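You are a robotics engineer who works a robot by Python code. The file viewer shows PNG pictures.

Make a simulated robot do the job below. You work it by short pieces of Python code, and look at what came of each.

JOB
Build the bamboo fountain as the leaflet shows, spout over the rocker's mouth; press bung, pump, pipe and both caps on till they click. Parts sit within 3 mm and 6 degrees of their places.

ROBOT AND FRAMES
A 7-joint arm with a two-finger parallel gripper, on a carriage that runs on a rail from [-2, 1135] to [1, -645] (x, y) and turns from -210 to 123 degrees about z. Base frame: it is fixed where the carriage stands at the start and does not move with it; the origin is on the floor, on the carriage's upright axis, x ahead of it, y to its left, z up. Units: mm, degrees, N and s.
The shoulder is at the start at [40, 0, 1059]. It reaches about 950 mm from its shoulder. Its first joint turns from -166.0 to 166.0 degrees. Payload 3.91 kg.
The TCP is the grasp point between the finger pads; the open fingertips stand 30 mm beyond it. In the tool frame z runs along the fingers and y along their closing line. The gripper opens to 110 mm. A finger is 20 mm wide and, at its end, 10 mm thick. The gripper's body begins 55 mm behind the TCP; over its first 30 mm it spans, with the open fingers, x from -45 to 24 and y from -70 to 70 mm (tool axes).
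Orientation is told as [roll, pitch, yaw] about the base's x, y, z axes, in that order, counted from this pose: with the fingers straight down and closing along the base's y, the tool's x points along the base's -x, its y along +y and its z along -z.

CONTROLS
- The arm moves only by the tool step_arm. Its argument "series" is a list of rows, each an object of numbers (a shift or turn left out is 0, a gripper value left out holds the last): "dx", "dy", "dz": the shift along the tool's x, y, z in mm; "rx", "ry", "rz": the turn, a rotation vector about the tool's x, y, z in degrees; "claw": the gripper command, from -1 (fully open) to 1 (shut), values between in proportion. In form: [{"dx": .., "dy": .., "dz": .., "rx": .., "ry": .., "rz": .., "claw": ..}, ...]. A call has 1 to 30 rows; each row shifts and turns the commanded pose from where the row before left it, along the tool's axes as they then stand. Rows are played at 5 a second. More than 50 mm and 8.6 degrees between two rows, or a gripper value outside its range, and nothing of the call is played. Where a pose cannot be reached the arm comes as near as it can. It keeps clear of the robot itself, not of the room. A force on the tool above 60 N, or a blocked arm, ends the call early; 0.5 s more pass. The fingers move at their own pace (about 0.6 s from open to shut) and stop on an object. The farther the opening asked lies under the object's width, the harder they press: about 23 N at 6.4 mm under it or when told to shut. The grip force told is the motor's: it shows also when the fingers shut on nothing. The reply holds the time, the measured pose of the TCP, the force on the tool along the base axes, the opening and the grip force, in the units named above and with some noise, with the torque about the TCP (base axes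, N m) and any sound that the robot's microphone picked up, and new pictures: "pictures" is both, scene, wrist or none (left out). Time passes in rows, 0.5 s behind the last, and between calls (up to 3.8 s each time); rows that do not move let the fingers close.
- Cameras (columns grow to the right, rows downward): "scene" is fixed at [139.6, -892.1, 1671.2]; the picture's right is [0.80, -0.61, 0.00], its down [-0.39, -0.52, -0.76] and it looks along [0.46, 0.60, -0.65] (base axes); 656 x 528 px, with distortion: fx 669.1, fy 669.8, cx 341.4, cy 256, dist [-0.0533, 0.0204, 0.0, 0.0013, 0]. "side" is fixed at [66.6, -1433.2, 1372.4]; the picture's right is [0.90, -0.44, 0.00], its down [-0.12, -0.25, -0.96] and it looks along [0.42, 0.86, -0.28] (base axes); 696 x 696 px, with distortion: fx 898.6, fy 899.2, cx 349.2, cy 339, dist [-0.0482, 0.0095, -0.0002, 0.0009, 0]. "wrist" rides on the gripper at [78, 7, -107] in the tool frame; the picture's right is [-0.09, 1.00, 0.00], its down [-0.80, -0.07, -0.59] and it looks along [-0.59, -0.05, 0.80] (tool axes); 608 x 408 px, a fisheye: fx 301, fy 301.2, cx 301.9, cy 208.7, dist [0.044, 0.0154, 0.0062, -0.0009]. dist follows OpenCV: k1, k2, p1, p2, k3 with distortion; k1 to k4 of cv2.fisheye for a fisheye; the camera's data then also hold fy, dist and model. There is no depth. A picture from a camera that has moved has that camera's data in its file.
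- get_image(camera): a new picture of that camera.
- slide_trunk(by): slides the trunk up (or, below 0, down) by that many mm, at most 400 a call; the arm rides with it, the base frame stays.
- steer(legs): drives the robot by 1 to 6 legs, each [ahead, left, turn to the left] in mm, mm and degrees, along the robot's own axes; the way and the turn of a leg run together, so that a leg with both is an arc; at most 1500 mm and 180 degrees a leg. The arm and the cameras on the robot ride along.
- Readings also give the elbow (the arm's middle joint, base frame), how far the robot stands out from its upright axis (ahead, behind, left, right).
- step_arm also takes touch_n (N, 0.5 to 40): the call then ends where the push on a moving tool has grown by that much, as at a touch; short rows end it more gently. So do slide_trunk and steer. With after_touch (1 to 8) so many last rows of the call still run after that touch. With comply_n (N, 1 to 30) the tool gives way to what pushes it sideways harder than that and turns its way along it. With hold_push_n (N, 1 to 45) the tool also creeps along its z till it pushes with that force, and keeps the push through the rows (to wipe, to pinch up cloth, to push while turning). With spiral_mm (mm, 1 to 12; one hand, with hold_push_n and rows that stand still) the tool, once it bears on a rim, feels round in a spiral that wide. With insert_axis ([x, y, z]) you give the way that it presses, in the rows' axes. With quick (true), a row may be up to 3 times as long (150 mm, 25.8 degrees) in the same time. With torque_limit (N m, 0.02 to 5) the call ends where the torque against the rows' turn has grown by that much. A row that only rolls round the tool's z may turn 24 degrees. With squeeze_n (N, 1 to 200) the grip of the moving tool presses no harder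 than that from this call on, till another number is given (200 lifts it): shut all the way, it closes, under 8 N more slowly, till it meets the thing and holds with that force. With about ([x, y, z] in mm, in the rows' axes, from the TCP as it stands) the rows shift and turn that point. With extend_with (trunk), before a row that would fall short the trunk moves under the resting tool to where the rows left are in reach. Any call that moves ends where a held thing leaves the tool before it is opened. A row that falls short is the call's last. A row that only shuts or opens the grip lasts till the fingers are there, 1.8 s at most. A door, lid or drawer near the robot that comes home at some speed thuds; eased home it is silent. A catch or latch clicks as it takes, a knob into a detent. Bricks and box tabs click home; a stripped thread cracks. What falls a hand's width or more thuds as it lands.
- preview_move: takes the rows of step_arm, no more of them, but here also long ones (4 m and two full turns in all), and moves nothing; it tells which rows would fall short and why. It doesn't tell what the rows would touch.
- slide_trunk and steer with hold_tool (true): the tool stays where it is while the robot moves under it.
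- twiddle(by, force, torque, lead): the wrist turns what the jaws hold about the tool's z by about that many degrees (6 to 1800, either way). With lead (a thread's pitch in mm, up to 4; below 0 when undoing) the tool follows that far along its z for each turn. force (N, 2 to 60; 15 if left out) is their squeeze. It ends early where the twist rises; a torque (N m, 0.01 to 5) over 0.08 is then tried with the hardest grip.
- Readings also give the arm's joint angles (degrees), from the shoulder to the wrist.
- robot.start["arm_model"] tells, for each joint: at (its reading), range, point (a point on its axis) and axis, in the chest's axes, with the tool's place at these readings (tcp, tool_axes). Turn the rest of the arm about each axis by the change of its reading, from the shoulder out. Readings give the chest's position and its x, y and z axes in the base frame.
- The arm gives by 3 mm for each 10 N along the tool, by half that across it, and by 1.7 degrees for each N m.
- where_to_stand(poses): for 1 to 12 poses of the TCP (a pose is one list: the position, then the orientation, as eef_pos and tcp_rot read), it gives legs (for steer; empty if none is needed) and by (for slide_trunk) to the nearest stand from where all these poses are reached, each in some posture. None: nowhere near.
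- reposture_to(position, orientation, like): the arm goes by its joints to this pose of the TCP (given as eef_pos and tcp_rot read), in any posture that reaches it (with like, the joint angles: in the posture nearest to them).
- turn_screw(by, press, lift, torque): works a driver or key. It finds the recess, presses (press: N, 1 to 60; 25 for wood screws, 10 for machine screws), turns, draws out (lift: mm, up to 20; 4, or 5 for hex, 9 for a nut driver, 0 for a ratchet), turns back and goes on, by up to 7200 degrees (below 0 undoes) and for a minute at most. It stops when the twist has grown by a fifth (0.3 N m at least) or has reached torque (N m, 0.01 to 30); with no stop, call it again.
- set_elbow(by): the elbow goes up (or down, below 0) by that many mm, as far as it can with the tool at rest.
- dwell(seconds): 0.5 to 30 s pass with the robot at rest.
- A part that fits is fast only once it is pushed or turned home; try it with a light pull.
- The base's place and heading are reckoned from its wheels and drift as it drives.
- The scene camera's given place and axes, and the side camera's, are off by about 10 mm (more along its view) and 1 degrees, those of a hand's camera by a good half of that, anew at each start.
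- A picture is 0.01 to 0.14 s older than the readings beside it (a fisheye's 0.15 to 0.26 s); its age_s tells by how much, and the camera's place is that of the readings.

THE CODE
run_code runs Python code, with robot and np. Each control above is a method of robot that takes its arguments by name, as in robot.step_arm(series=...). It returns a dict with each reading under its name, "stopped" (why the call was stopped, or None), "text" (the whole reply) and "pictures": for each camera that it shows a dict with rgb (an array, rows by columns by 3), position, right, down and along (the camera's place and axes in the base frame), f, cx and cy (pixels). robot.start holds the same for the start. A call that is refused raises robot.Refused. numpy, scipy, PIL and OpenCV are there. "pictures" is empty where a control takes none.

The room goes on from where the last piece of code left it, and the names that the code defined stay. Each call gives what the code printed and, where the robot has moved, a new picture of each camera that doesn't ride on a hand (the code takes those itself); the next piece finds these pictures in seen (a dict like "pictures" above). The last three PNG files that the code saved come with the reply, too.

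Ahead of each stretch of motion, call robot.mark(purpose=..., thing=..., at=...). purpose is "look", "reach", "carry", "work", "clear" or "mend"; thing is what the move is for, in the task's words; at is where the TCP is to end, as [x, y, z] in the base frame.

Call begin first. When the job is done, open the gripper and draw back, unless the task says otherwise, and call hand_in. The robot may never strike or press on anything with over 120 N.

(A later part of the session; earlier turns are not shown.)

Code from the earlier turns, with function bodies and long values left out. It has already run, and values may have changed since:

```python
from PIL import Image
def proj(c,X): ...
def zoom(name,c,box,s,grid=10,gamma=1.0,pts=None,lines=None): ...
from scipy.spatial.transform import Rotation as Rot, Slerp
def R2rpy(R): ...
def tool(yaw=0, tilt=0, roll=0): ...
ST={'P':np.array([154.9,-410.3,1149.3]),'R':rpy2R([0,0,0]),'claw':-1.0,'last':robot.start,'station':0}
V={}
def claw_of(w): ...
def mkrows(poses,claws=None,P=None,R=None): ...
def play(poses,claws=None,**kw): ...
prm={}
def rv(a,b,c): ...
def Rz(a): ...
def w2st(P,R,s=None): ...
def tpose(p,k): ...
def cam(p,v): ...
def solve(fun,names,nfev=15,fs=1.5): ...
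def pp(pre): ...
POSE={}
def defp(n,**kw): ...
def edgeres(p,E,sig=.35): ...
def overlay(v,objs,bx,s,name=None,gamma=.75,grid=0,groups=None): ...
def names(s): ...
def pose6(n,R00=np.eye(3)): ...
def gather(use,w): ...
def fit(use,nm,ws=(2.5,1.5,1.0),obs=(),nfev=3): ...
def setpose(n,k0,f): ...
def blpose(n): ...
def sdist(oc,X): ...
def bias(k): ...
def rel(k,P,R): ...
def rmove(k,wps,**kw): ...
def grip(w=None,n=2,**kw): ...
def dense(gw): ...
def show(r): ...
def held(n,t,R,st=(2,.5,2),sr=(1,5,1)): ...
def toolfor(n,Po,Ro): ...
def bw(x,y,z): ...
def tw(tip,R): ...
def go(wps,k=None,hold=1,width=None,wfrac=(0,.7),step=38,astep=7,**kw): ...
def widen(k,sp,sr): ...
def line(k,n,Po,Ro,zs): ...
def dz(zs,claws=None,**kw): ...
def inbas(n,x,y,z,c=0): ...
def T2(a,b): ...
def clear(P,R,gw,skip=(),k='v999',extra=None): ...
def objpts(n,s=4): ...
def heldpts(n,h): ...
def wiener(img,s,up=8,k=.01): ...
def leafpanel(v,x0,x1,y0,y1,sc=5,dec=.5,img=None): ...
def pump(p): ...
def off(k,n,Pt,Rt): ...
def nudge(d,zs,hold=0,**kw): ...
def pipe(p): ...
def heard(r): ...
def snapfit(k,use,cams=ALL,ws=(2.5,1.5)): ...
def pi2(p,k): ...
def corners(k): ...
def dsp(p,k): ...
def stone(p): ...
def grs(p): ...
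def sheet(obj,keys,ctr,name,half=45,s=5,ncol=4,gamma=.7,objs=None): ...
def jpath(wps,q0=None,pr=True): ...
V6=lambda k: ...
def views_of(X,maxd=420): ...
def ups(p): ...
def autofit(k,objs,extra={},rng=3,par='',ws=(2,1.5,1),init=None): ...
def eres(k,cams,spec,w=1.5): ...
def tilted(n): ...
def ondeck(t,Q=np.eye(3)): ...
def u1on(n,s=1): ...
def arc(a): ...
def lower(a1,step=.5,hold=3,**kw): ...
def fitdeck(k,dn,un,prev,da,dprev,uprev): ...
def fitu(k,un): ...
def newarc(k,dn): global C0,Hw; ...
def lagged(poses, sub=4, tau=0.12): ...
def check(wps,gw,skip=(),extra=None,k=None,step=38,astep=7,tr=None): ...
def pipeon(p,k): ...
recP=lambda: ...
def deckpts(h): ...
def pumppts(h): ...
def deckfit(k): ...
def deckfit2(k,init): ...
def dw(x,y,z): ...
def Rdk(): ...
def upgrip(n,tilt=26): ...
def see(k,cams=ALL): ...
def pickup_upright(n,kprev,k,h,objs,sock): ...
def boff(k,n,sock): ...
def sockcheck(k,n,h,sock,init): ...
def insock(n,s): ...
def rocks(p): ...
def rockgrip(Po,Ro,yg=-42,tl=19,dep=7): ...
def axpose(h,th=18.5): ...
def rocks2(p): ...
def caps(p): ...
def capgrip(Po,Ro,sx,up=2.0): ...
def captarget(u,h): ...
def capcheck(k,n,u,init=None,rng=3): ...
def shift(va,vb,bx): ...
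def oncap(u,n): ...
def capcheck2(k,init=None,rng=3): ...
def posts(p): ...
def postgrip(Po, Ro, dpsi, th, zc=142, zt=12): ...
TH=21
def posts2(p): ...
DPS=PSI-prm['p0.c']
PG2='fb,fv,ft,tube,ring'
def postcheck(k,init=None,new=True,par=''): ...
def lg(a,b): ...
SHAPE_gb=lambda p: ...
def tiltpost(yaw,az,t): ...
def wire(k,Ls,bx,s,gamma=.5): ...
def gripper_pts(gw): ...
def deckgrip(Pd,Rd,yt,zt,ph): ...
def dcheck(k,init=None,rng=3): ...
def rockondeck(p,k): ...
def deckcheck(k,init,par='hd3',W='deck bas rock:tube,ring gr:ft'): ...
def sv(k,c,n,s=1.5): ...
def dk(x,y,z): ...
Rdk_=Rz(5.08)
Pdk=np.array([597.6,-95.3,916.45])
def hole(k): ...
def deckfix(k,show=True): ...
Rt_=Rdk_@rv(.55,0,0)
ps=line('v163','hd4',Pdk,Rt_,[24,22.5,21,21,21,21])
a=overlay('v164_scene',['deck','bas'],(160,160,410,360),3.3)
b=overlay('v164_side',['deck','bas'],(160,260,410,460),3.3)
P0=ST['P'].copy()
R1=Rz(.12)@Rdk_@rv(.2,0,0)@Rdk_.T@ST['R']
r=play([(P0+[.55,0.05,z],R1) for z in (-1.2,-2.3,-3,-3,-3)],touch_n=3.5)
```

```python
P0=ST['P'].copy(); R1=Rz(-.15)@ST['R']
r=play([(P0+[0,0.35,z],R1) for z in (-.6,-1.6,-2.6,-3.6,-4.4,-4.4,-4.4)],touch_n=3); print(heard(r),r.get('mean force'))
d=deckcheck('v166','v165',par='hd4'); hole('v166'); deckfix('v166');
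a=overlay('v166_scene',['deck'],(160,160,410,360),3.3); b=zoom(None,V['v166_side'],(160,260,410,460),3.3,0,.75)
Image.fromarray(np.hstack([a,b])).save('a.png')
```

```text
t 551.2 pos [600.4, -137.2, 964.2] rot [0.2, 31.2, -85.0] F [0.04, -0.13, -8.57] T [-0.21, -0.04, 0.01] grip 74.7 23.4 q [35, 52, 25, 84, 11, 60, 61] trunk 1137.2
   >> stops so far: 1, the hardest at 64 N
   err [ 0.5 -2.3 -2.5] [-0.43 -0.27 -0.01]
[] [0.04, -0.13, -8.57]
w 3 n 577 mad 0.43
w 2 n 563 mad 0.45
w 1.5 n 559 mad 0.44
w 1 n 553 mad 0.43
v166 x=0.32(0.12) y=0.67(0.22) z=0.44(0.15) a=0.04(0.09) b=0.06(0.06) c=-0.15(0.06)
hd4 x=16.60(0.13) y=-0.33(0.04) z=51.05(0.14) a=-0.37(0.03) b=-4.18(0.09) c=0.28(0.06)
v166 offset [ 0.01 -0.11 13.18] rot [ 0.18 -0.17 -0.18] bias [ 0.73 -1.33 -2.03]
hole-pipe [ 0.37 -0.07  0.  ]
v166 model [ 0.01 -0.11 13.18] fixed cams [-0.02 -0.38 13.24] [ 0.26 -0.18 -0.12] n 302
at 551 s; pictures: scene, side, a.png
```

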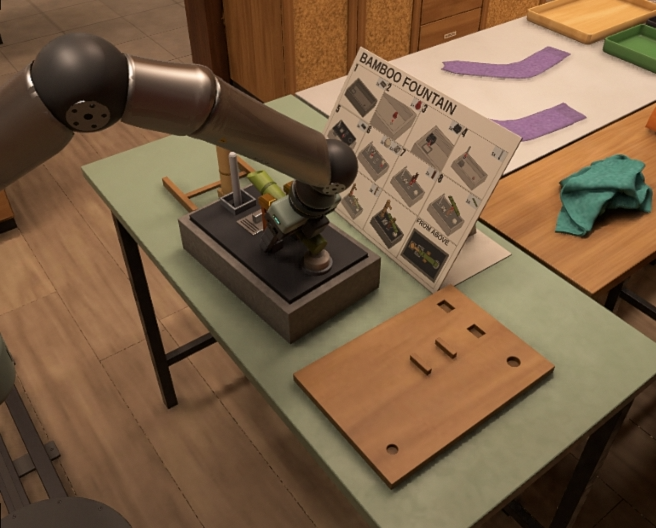

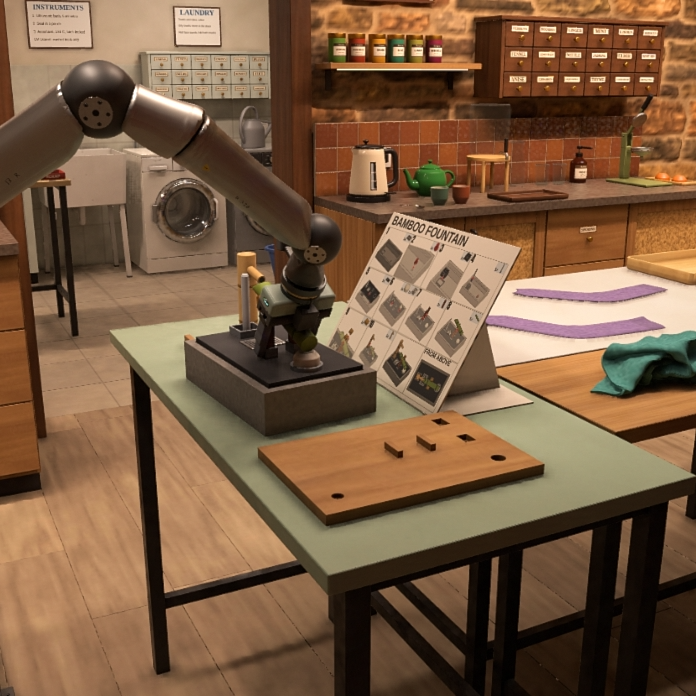

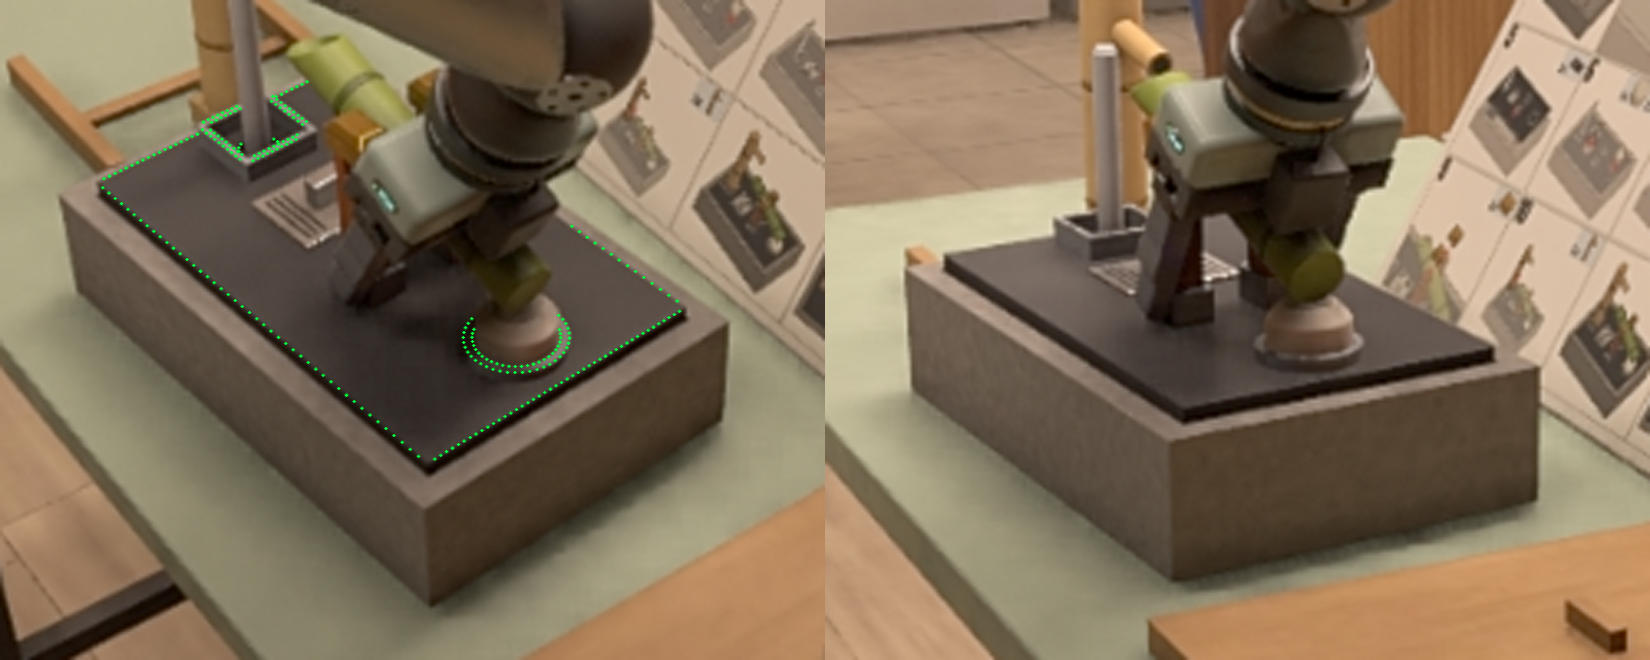

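```python
P0=ST['P'].copy(); R0c=ST['R']
zs=[-1,-2,-3.2,-4.6,-6.2,-7.8,-9.4,-10.8,-12,-13,-13.8,-14.5,-14.5]
r=play([(P0+[0,0.1,z],Rdk_@rv(.3*(i+1)/len(zs),0,0)@Rdk_.T@R0c) for i,z in enumerate(zs)],touch_n=3); print(heard(r),r.get('mean force'))
d=deckcheck('v167','v166',par='hd4'); hole('v167'); deckfix('v167');
a=overlay('v167_scene',['deck'],(160,160,410,360),3.3); b=zoom(None,V['v167_side'],(160,260,410,460),3.3,0,.75)
Image.fromarray(np.hstack([a,b])).save('a.png')
```

```text
t 554.4 pos [600.6, -135.5, 952.3] rot [0.2, 31.7, -84.9] F [-0.4, -1.1, -7.2] T [-0.18, 0.05, 0.02] grip 74.7 23.1 q [34, 53, 25, 84, 11, 59, 61] trunk 1137.2
   >> stops so far: 1, the hardest at 64 N
   >> stopped in row 13: the force on the tool changed by as much as was asked; the commanded pose now lies on the row's line, as far along as the tool got
[] None
w 3 n 423 mad 0.74
w 2 n 419 mad 0.53
w 1.5 n 436 mad 0.52
w 1 n 403 mad 0.52
v167 x=0.82(0.14) y=0.18(0.22) z=0.48(0.14) a=-0.12(0.09) b=0.36(0.08) c=-0.18(0.06)
hd4 x=15.93(0.12) y=-0.29(0.04) z=51.46(0.13) a=-0.42(0.03) b=-5.05(0.08) c=0.30(0.05)
v167 offset [0.65 0.81 0.24] rot [-0.32  0.18 -0.11] bias [ 0.87  0.36 -0.13]
hole-pipe [0.7  0.76 0.  ]
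v167 model [0.65 0.81 0.24] fixed cams [ 0.96  0.87 -0.03] [-0.24 -0.12 -0.29] n 139
at 554 s; pictures: scene, side, a.png
```

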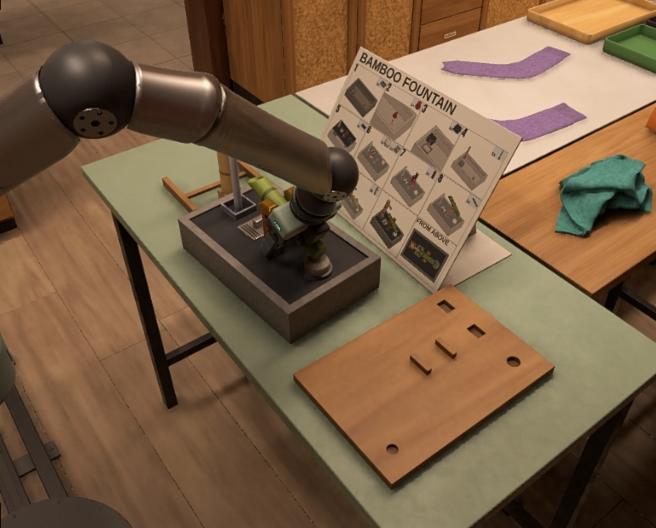

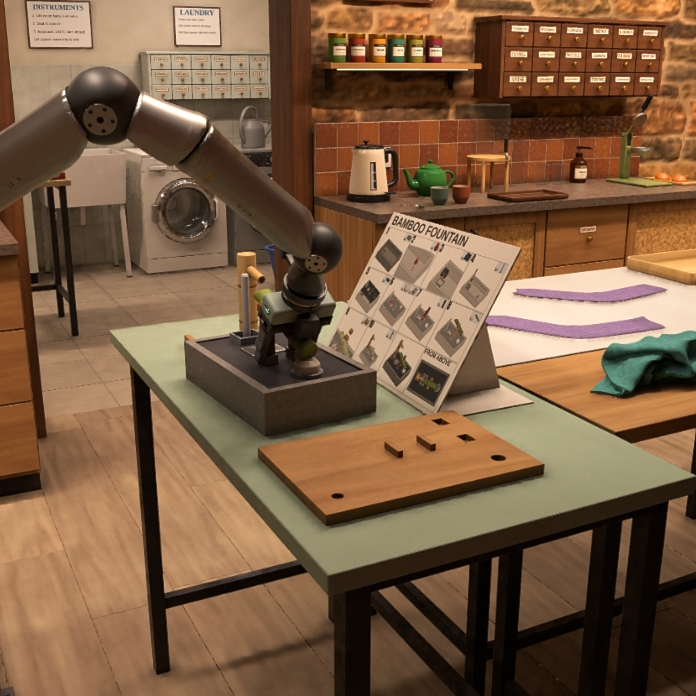

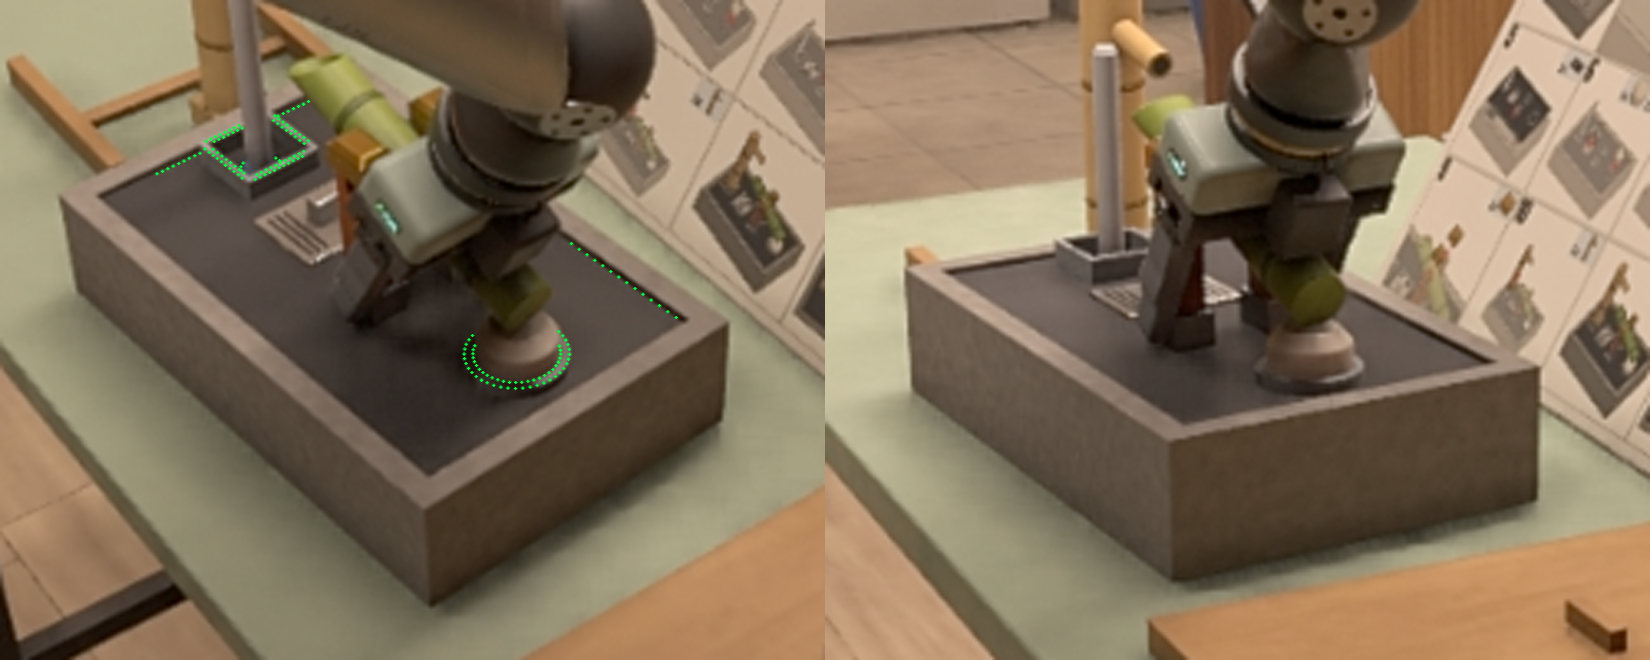

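```python
r=nudge((-.4,-.55),[0,0,0,0],touch_n=4); print(heard(r),r.get('mean force'))
d=deckcheck('v168','v167',par='hd4'); hole('v168')
BX={'scene':[(218,196,234,222),(244,192,260,220),(234,220,262,242),(298,258,338,282)],'side':[(226,326,242,348),(248,326,258,346),(238,344,262,358),(306,358,346,382)]}
for ref in ('v167','v146'):
  for c in BX: print(ref,c,[(s[0].round(2).tolist(),s[1]) for s in [shift(ref+'_'+c,'v168_'+c,b) for b in BX[c]]])
for c in BX:
    cm=cam(prm,'v168_'+c); X=np.array([587.9,14.1,925.]); u0=proj(cm,X[None])[0]; print(c,[(proj(cm,(X+e)[None])[0]-u0).round(2).tolist() for e in np.eye(3)])
Image.fromarray(np.vstack([np.hstack([zoom(None,V[k+'_scene'],(205,180,285,250),6,10,.7) for k in ('v146','v167','v168')]),np.hstack([zoom(None,V[k+'_side'],(210,305,290,375),6,10,.7) for k in ('v146','v167','v168')])])).save('a.png')
```

```text
t 555.3 pos [600.3, -135.8, 952.3] rot [0.2, 31.7, -84.9] F [0.19, 0.39, -6.24] T [-0.12, 0.14, 0.03] grip 74.7 22.7 q [34, 53, 25, 84, 11, 59, 61] trunk 1137.2
   >> stops so far: 1, the hardest at 64 N
   err [0.1 0.2 0. ] [0. 0. 0.]
[] [0.19, 0.39, -6.24]
w 3 n 451 mad 0.7
w 2 n 432 mad 0.53
w 1.5 n 440 mad 0.51
w 1 n 433 mad 0.49
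v168 x=0.92(0.13) y=0.35(0.21) z=0.46(0.13) a=-0.07(0.08) b=0.41(0.08) c=-0.19(0.06)
hd4 x=15.94(0.11) y=-0.31(0.04) z=51.38(0.12) a=-0.39(0.03) b=-5.07(0.08) c=0.29(0.05)
v168 offset [0.4  0.73 0.35] rot [-0.25  0.25 -0.13] bias [ 1.05  0.78 -0.15]
hole-pipe [0.48 0.67 0.  ]
v167 scene [([-0.03, 0.07], 0.994), ([-0.06, 0.11], 0.988), ([-0.02, 0.15], 0.981), ([-0.15, 0.16], 0.985)]
v167 side [([-0.08, 0.07], 0.999), ([0.0, 0.06], 0.992), ([-0.19, 0.07], 0.983), ([-0.11, 0.05], 0.992)]
v146 scene [([0.22, -0.19], 0.994), ([0.2, -0.22], 0.988), ([-0.06, -0.23], 0.975), ([-0.16, 0.08], 0.943)]
v146 side [([0.18, -0.1], 0.996), ([0.62, -0.08], 0.555), ([0.11, 0.0], 0.798), ([-0.07, 0.06], 0.986)]
scene [[0.47, -0.2], [-0.28, -0.26], [-0.05, -0.44]]
side [[0.53, -0.07], [-0.2, -0.14], [-0.02, -0.54]]
at 555 s; pictures: scene, side, a.png
```

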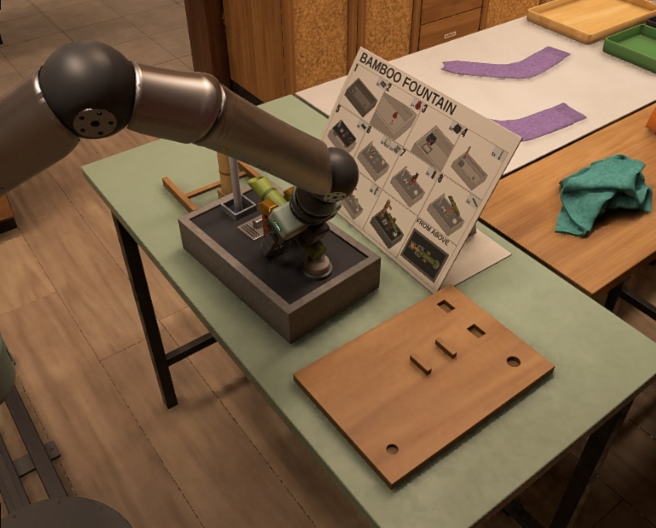

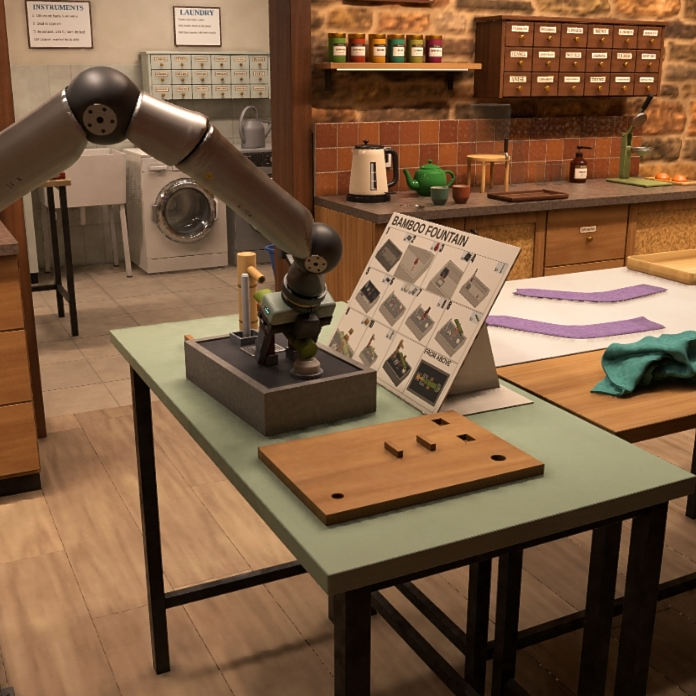

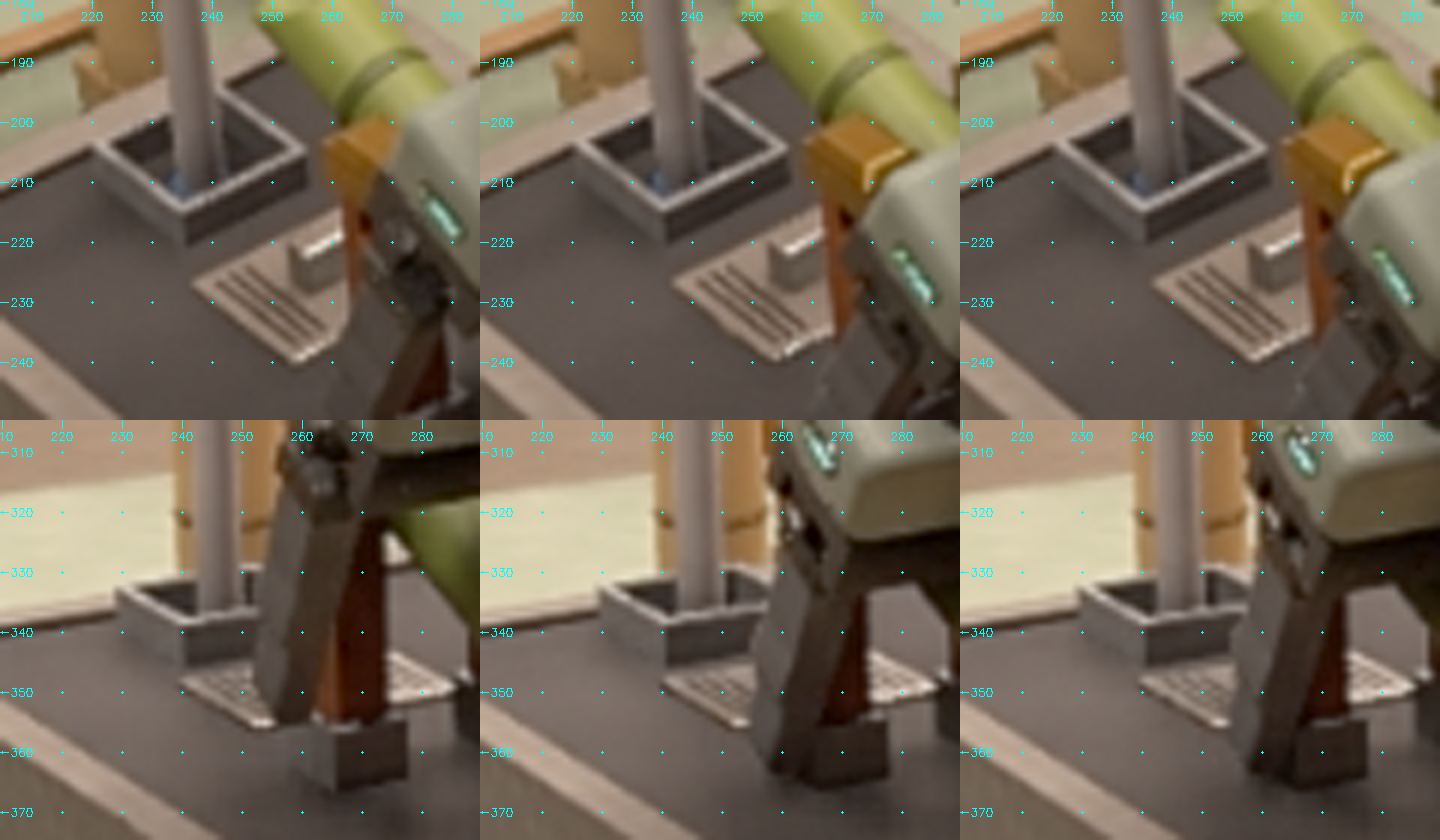

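```python
r=dz([-.9,-1.7,-1.7]); print(heard(r),r.get('mean force'))
robot.mark(purpose='clear',thing='deck',at=[float(x) for x in ST['P']-ST['R'][:,2]*110])
r=grip(86,2); print(heard(r),r.get('mean force'))
defp('dks',x=(Pdk[0]+.1,1),y=(Pdk[1]+.4,1),z=(Pdk[2],.15),a=(0,.05),b=(0,.05),c=(0,.3))
setpose('deck',169,pose6('dks',Rdk_))
see('v169'); widen('v169',1.5,.3)
for c_ in 'xyzabc': prm['v169.'+c_]=prm['v168.'+c_]
fit({'v169_wrist':'deck bas rock:tube,ring gr:ft cap1:bot,v,sh,top,hip cap2:bot,v,sh,top,hip','v169_scene':'fin','v169_side':'fin'},V6('v169'),ws=(3,2,1.5,1)); pp('v169')
P,R=tpose(prm,'v169'); print(P,R2rpy(R))
for d in (0,5,10,20,30,50,70,90,110,130): print(d,clear(P-R[:,2]*d,R,86 if d<10 else 92,skip=('rec',)))
for ref in ('v168','v146'):
  for c in BX: print(ref,c,[(s[0].round(2).tolist(),s[1]) for s in [shift(ref+'_'+c,'v169_'+c,b) for b in BX[c]]])
a=overlay('v169_wrist',['rock','cap1','cap2','gr','deck','bas'],(60,0,540,330),2); b=zoom(None,V['v169_side'],(230,270,362,402),5,0,.6)
Image.fromarray(np.hstack([a,b])).save('a.png')
```

```text
t 556.0 pos [599.9, -135.7, 952.9] rot [0.2, 31.8, -84.9] F [0.8, 0.0, -3.7] T [-0.03, 0.02, 0.0] grip 74.7 22.9 q [35, 53, 25, 84, 11, 59, 61] trunk 1137.3
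   >> stops so far: 1, the hardest at 64 N
   err [-0.3  0.4  2.3] [0.1  0.01 0.  ]
[] None
t 557.2 pos [600.1, -135.5, 952.9] rot [0.2, 31.8, -84.9] F [0.41, 0.01, -1.75] T [0.01, 0.0, 0.03] grip 85.6 0.0 q [35, 53, 25, 84, 11, 59, 61] trunk 1137.3
   >> stops so far: 1, the hardest at 64 N
   err [-0.1  0.6  2.3] [0.1  0.01 0.  ]
[] [0.41, 0.01, -1.75]
w 3 n 601 mad 0.78
w 2 n 554 mad 0.72
w 1.5 n 537 mad 0.69
w 1 n 487 mad 0.64
v169 x=1.23(0.02) y=0.52(0.05) z=0.17(0.03) a=-0.10(0.05) b=0.27(0.02) c=0.11(0.02)
[ 602.06 -134.4   952.58] [ -0.16  31.79 -84.98]
0 {'bas': 28.9, 'deck': 5.2, 'stone': 37.0, 'gr': 39.8, 'u1': 11.0, 'u2': 9.1, 'rock': 1.6, 'cap1': 9.2, 'cap2': 8.6}
5 {'bas': 30.8, 'deck': 5.3, 'u1': 11.1, 'u2': 9.1, 'rock': 6.5, 'cap1': 11.9, 'cap2': 11.3}
10 {'bas': 28.9, 'deck': 8.3, 'u1': 14.1, 'u2': 12.2, 'rock': 11.4, 'cap1': 15.0, 'cap2': 14.3}
20 {'bas': 32.6, 'deck': 9.6, 'u1': 14.2, 'u2': 12.2, 'rock': 21.2, 'cap1': 20.0, 'cap2': 18.4}
30 {'bas': 37.8, 'deck': 17.1, 'u1': 14.3, 'u2': 12.3, 'rock': 24.5, 'cap1': 20.0, 'cap2': 18.4}
50 {'deck': 35.9, 'u1': 15.3, 'u2': 13.4, 'rock': 26.0, 'cap1': 20.6, 'cap2': 18.9}
70 {'u1': 21.5, 'u2': 19.9, 'rock': 29.0, 'cap1': 21.7, 'cap2': 20.1}
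90 {'u1': 30.4, 'u2': 28.9, 'rock': 37.5, 'cap1': 26.6, 'cap2': 25.2}
110 {'cap1': 37.5, 'cap2': 36.2}
130 {}
v168 scene [([-0.16, 0.43], 0.987), ([-0.15, 0.45], 0.974), ([-0.07, 0.53], 0.972), ([-0.01, 0.52], 0.985)]
v168 side [([-0.23, 0.18], 0.995), ([-1.21, 0.18], 0.822), ([-1.19, -0.06], 0.824), ([-0.13, 0.08], 0.983)]
v146 scene [([0.1, 0.26], 0.991), ([0.09, 0.27], 0.986), ([-0.15, 0.4], 0.973), ([-0.21, 0.57], 0.934)]
v146 side [([-0.07, 0.11], 0.998), ([0.71, 0.15], 0.824), ([0.24, 0.22], 0.771), ([-0.24, 0.14], 0.983)]
at 557 s; pictures: scene, side, a.png
```

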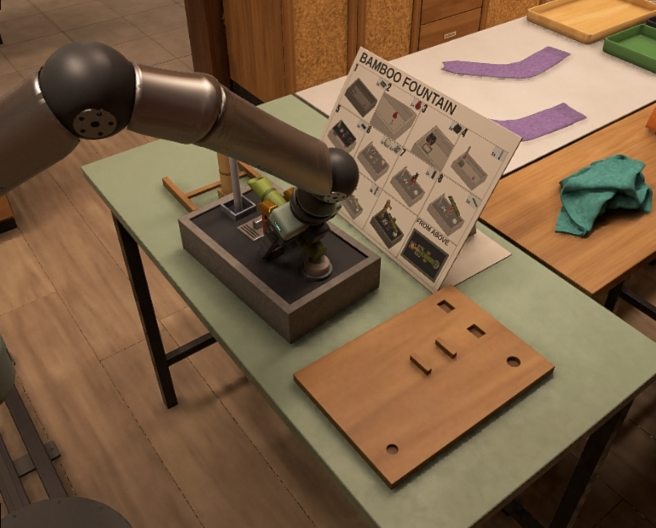

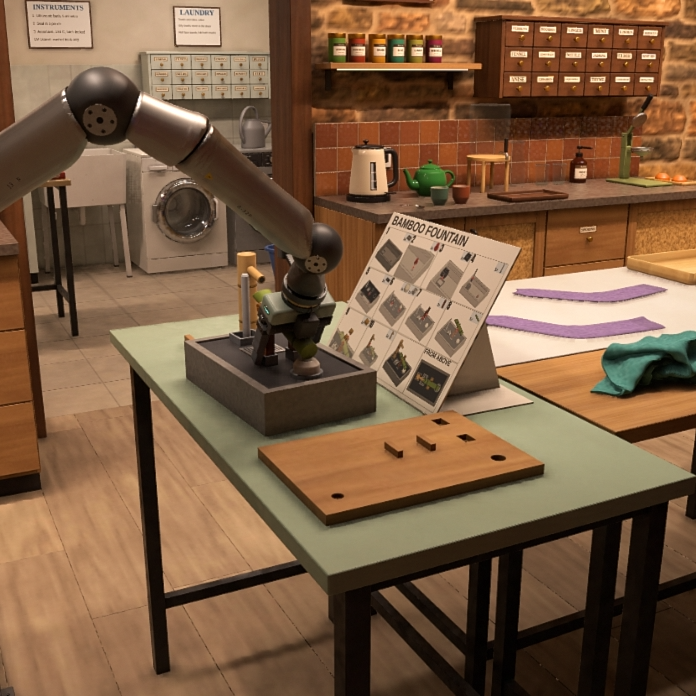

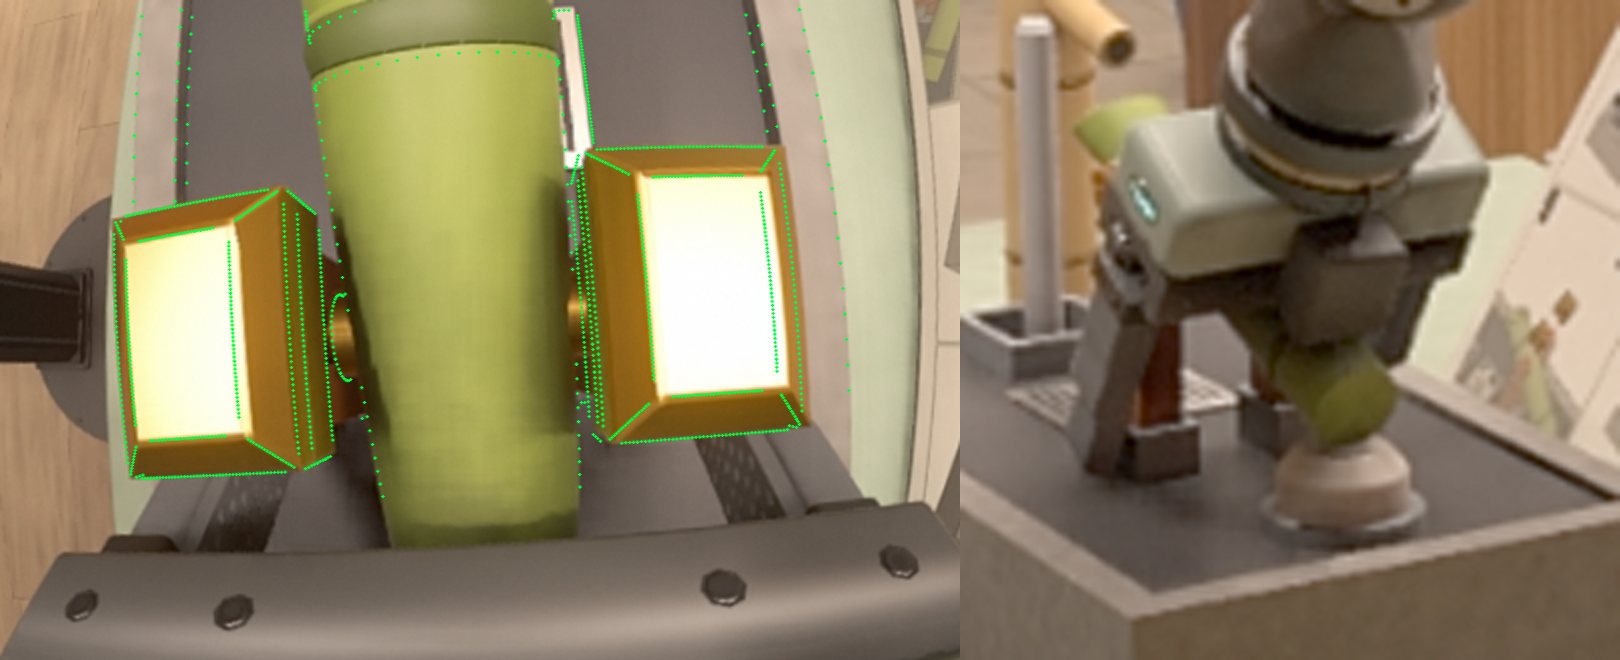

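```python
r=robot.dwell(seconds=.5); print(r['contact_force'],r.get('mean force'),r['ft_torque'],heard(r))
print(DPS,TH)
Po,Ro=POSE['post'](prm,'v999'); print(Po,R2rpy(Ro))
Pq,Rq=postgrip(Po,Ro,DPS,TH,zc=162,zt=13); print(Pq,R2rpy(Rq))
for d in (0,20,40,60,72,90): print(d,clear(Pq-Rq[:,2]*d,Rq,46 if d<30 else 60,skip=('rec',)))
P,R=tpose(prm,'v169')
W6=[(P-R[:,2]*60,R),(P-R[:,2]*110+[0,0,5],R),(np.array([615,-120,1135.]),tool(-95,-8)),(np.array([645,40,1175.]),tool(-108,10)),(Pq-Rq[:,2]*105+[0,5,0],Rq),(Pq-Rq[:,2]*72,Rq)]
print(check(W6,92,skip=('rec',),tr='post'),check(W6[2:],60,skip=('rec',)))
print(robot.preview_move(series=mkrows([w2st(*w) for w in W6+[(Pq,Rq)]]))['text'])
```

```text
[0.0, -0.6, 0.4] [-0.14, -0.22, -0.08] [0.01, -0.02, -0.01] []
-122.34059999731645 21
[638.12 141.18 849.7 ] [ 180.      0.   -174.79]
[ 640.25  145.33 1023.84] [   0.    -21.   -117.13]
0 {'post': 5.8}
20 {'post': 5.8}
40 {'post': 12.8}
60 {'post': 15.2}
72 {'post': 23.3}
90 {'post': 38.7}
post [40, 40, 40, 40, 40, 40, 40, 40, 40, 40, 40, 40, 40, 40, 40, 40, 40, 40, 40, 40, 40, 40, 40, 40, 40, 40, 40, 40, 40, 40, 40, 40, 40, 40, 40, 40, 40, 40, 40, 40, 40, 40, 40, 40, 40, 40, 40, 40, 40, 40, 40, 40, 40, 40, 40, 40, 40, 40, 39, 38, 37, 36, 36]
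{'bas': 26.6, 'deck': 4.4, 'stone': 36.3, 'u1': 12.9, 'u2': 12.6, 'rock': 1.6, 'cap1': 11.0, 'cap2': 10.3, 'post': 35.2} {'deck': -1.4, 'u1': -3.1, 'u2': -4.9, 'rock': -1.7, 'cap1': -3.8, 'cap2': -6.1, 'post': 23.3, 'stone': 37.2, 'gr': 39.4}
every row is in reach
at 558 s; pictures: scene, side
```

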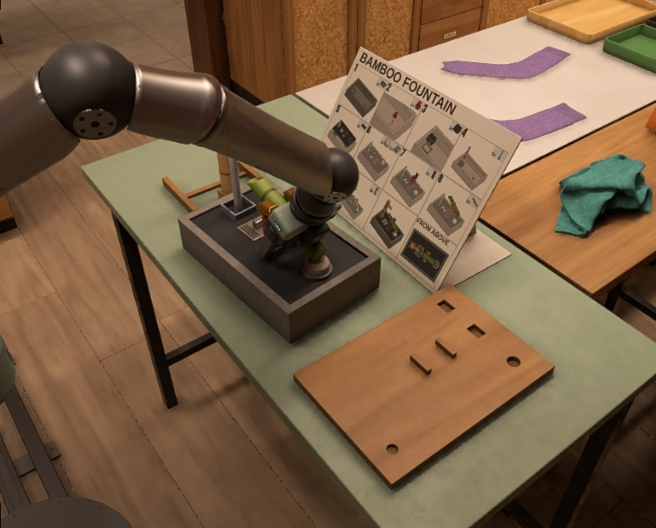

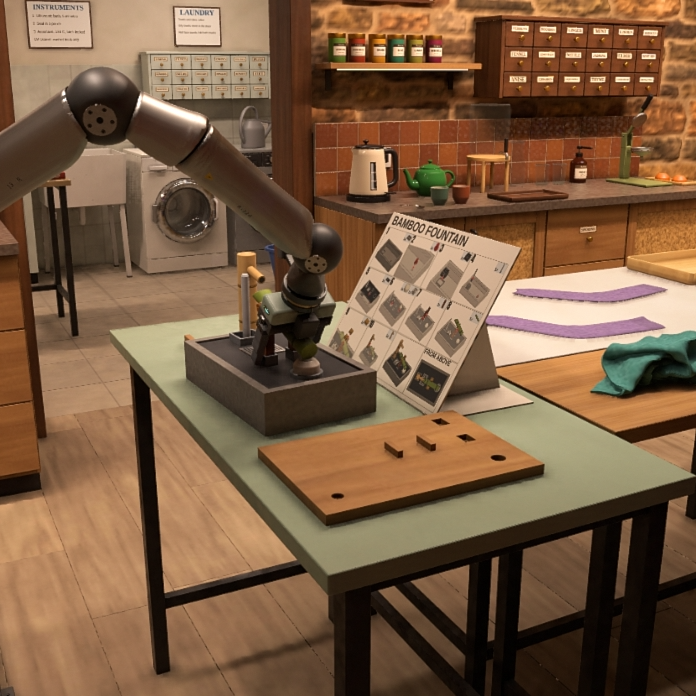

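```python
Pc=ST['P'].copy(); Rc=ST['R']; z_=Rc[:,2]
r=play([(Pc+[0,0,1.]-z_*d,Rc) for d in (5,10,15,20)],[claw_of(92)]*4,touch_n=5); print(heard(r))
assert not r['stopped']
c=check(W6,92,skip=('rec',)); print(c); assert min(c.values())>7
S0=(ST['P'].copy(),ST['R'].copy()); ST['P'],ST['R']=w2st(*W6[2]); c=check(W6[3:],60,skip=('rec',)); ST['P'],ST['R']=S0; print(c); assert min(c.values())>15
robot.mark(purpose='reach',thing='post with the spout',at=[float(x) for x in w2st(Pq,Rq)[0]])
r=go(W6,hold=4,width=60,wfrac=(.5,.85)); print(heard(r))
see('v170'); widen('v170',2,.2)
autofit('v170','bas deck post:'+PG2+' rock:tube,mo,ring,tail pipe',extra={'v170_scene':'fin','v170_side':'fin'})
P,R=tpose(prm,'v170'); print(Rq.T@(P-Pq),R2rpy(R),bias('v170')[0])
overlay('v170_wrist',['deck','bas','post','pipe','rock','fin'],(0,0,608,408),2.2,'a.png');
```

```text
t 559.0 pos [601.0, -144.6, 967.6] rot [0.2, 31.8, -84.9] F [0.7, 0.6, -0.3] T [-0.02, 0.03, 0.03] grip 91.9 0.0 q [35, 52, 24, 83, 12, 61, 61] trunk 1137.3
   >> stops so far: 1, the hardest at 64 N
   err [-0.1  1.9 -1. ] [0.1  0.01 0.  ]
[]
{'bas': 33.4, 'deck': 10.6, 'u1': 13.0, 'u2': 13.0, 'rock': 22.1, 'cap1': 20.2, 'cap2': 19.2, 'post': 35.2}
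{'post': 23.3}
t 563.4 pos [649.7, 168.9, 1089.4] rot [-0.1, -21.1, -116.9] F [-0.06, -0.1, -0.21] T [0.03, 0.01, -0.02] grip 59.4 0.1 q [-21, 58, 7, 43, -18, 97, 143] trunk 1137.8
   >> stops so far: 1, the hardest at 64 N
   err [-1.7  1.  -1.7] [-0.05  0.13  0.2 ]
[]
[(-372, [0.4, -1.0, 0.5]), (-371, [0.4, -1.1, 0.5]), (-370, [0.4, -1.1, 0.4]), (-342, [0.3, -1.2, -0.2]), (-193, [0.2, 1.6, 0.9])]
w 2 n 477 mad 0.44
w 1.5 n 466 mad 0.41
w 1 n 455 mad 0.38
v170 x=0.54(0.09) y=-0.88(0.10) z=0.36(0.18) a=-0.07(0.03) b=0.05(0.03) c=-0.00(0.02)
[  0.53  -1.44 -70.59] [  -0.16  -21.26 -116.91] [-1.29  0.64 -1.5 ]
at 563 s; pictures: scene, side, a.png
```

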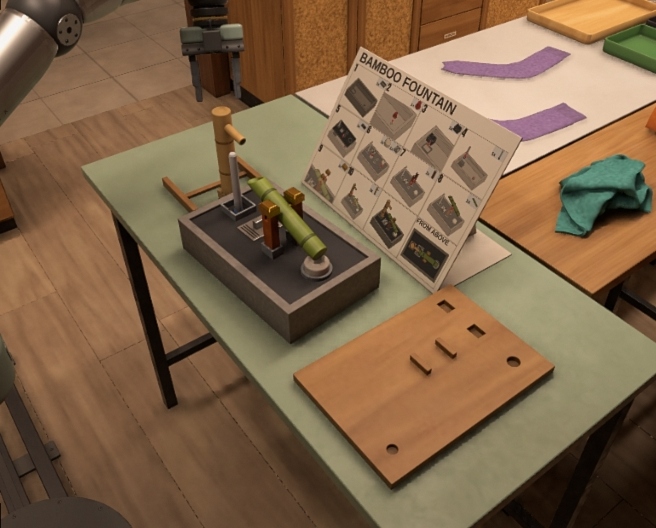

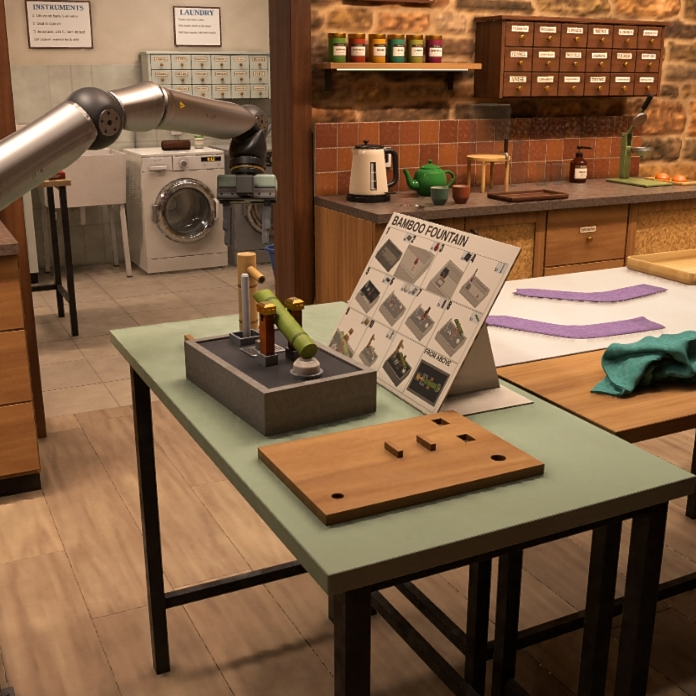

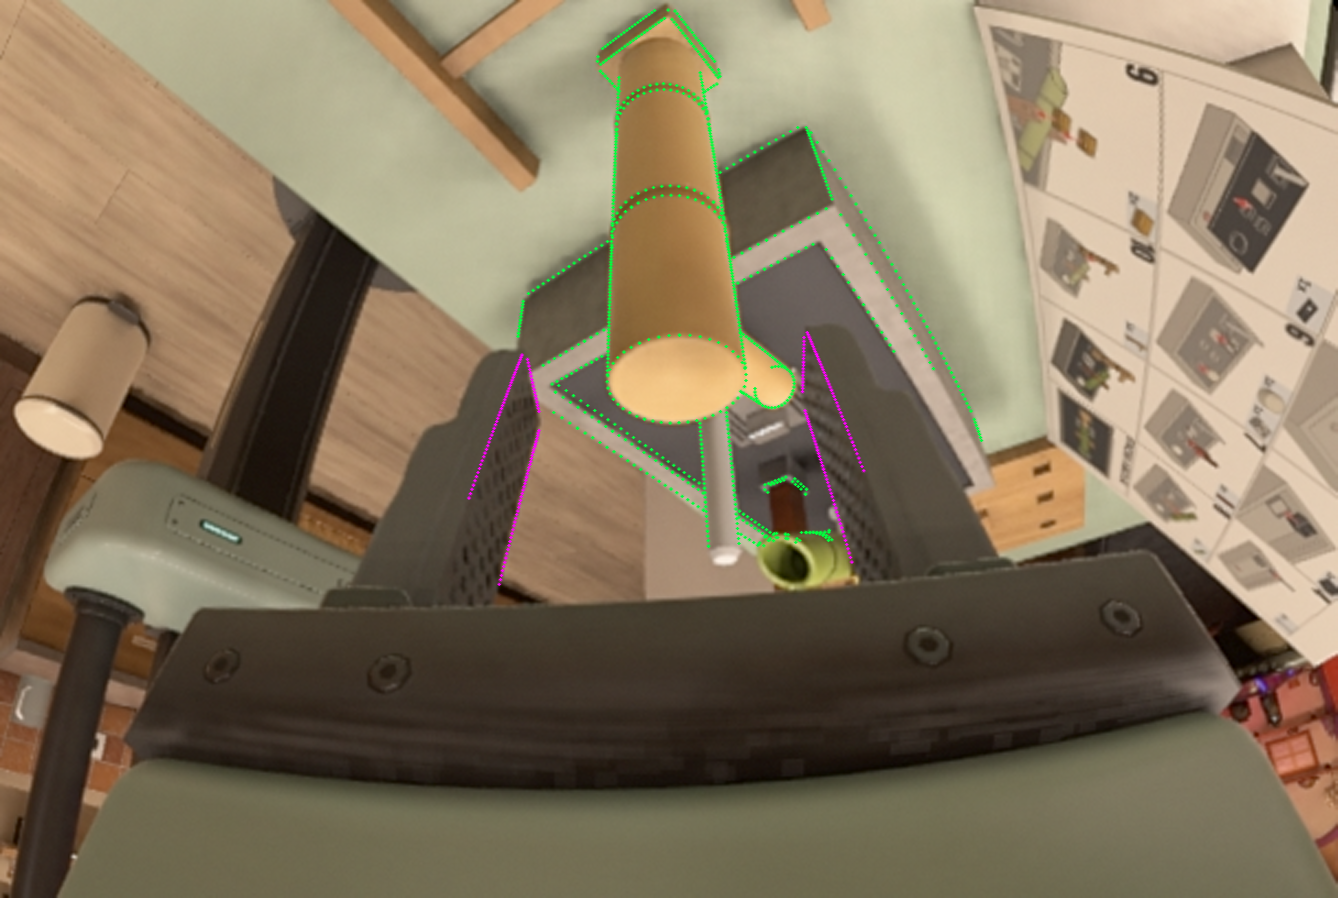

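```python
Ps=Pdk+Rdk_@[0,prm['deck.py'],0]+[-.4,-.3,0]; Rs=Rdk_.copy(); print(Ps)
tp=lambda P_,R_:postgrip(P_,R_,DPS,TH,zc=162,zt=13)
WC=[tp(Po+[0,0,60],Ro),tp(Po+[-5,-10,170],Ro),tp(Po+[-25,-60,208],Ro),tp(Ps+[0,0,138],Rs)]
print(robot.preview_move(series=mkrows([w2st(*w) for w in [(Pq,Rq)]+WC+[tp(Ps,Rs)]]))['text'])
ps=[rel('v170',Pq-Rq[:,2]*d,Rq) for d in (66,54,40,27,16,8,3,0,0,0,0,0)]
r=play(ps,[claw_of(w) for w in (60,60,56,52,46,46,46,46,46,46,46,46)]); print(heard(r))
see('v171'); widen('v171',2,.2)
autofit('v171','bas deck post:'+PG2,extra={'v171_scene':'fin','v171_side':'fin'},init='v170',rng=0)
P,R=tpose(prm,'v171'); print(Rq.T@(P-Pq),R2rpy(R),bias('v171')[0],clear(P,R,46,skip=('rec',)))
overlay('v171_wrist',['deck','bas','post','pipe','fin'],(100,0,520,330),3,'a.png');
```

```text
[587.47  13.82 916.45]
every row is in reach
t 565.9 pos [641.0, 146.3, 1024.1] rot [-0.2, -21.1, -117.4] F [-0.25, -0.25, -0.1] T [0.01, -0.01, 0.04] grip 45.8 0.0 q [-20, 56, 6, 56, -18, 85, 145] trunk 1137.8
   >> stops so far: 1, the hardest at 64 N
   err [ 0.1  2.  -1.2] [-0.16  0.46 -0.17]
[]
[(-322, [0.1, -0.9, 0.2])]
w 2 n 410 mad 0.28
w 1.5 n 407 mad 0.27
w 1 n 399 mad 0.26
v171 x=-0.30(0.07) y=-1.15(0.09) z=-0.19(0.12) a=-0.04(0.03) b=-0.13(0.03) c=0.13(0.02)
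[-0.26  1.37 -0.12] [  -0.03  -21.   -117.31] [-0.16 -0.16 -1.29] {'post': 4.4}
at 566 s; pictures: scene, side, a.png
```

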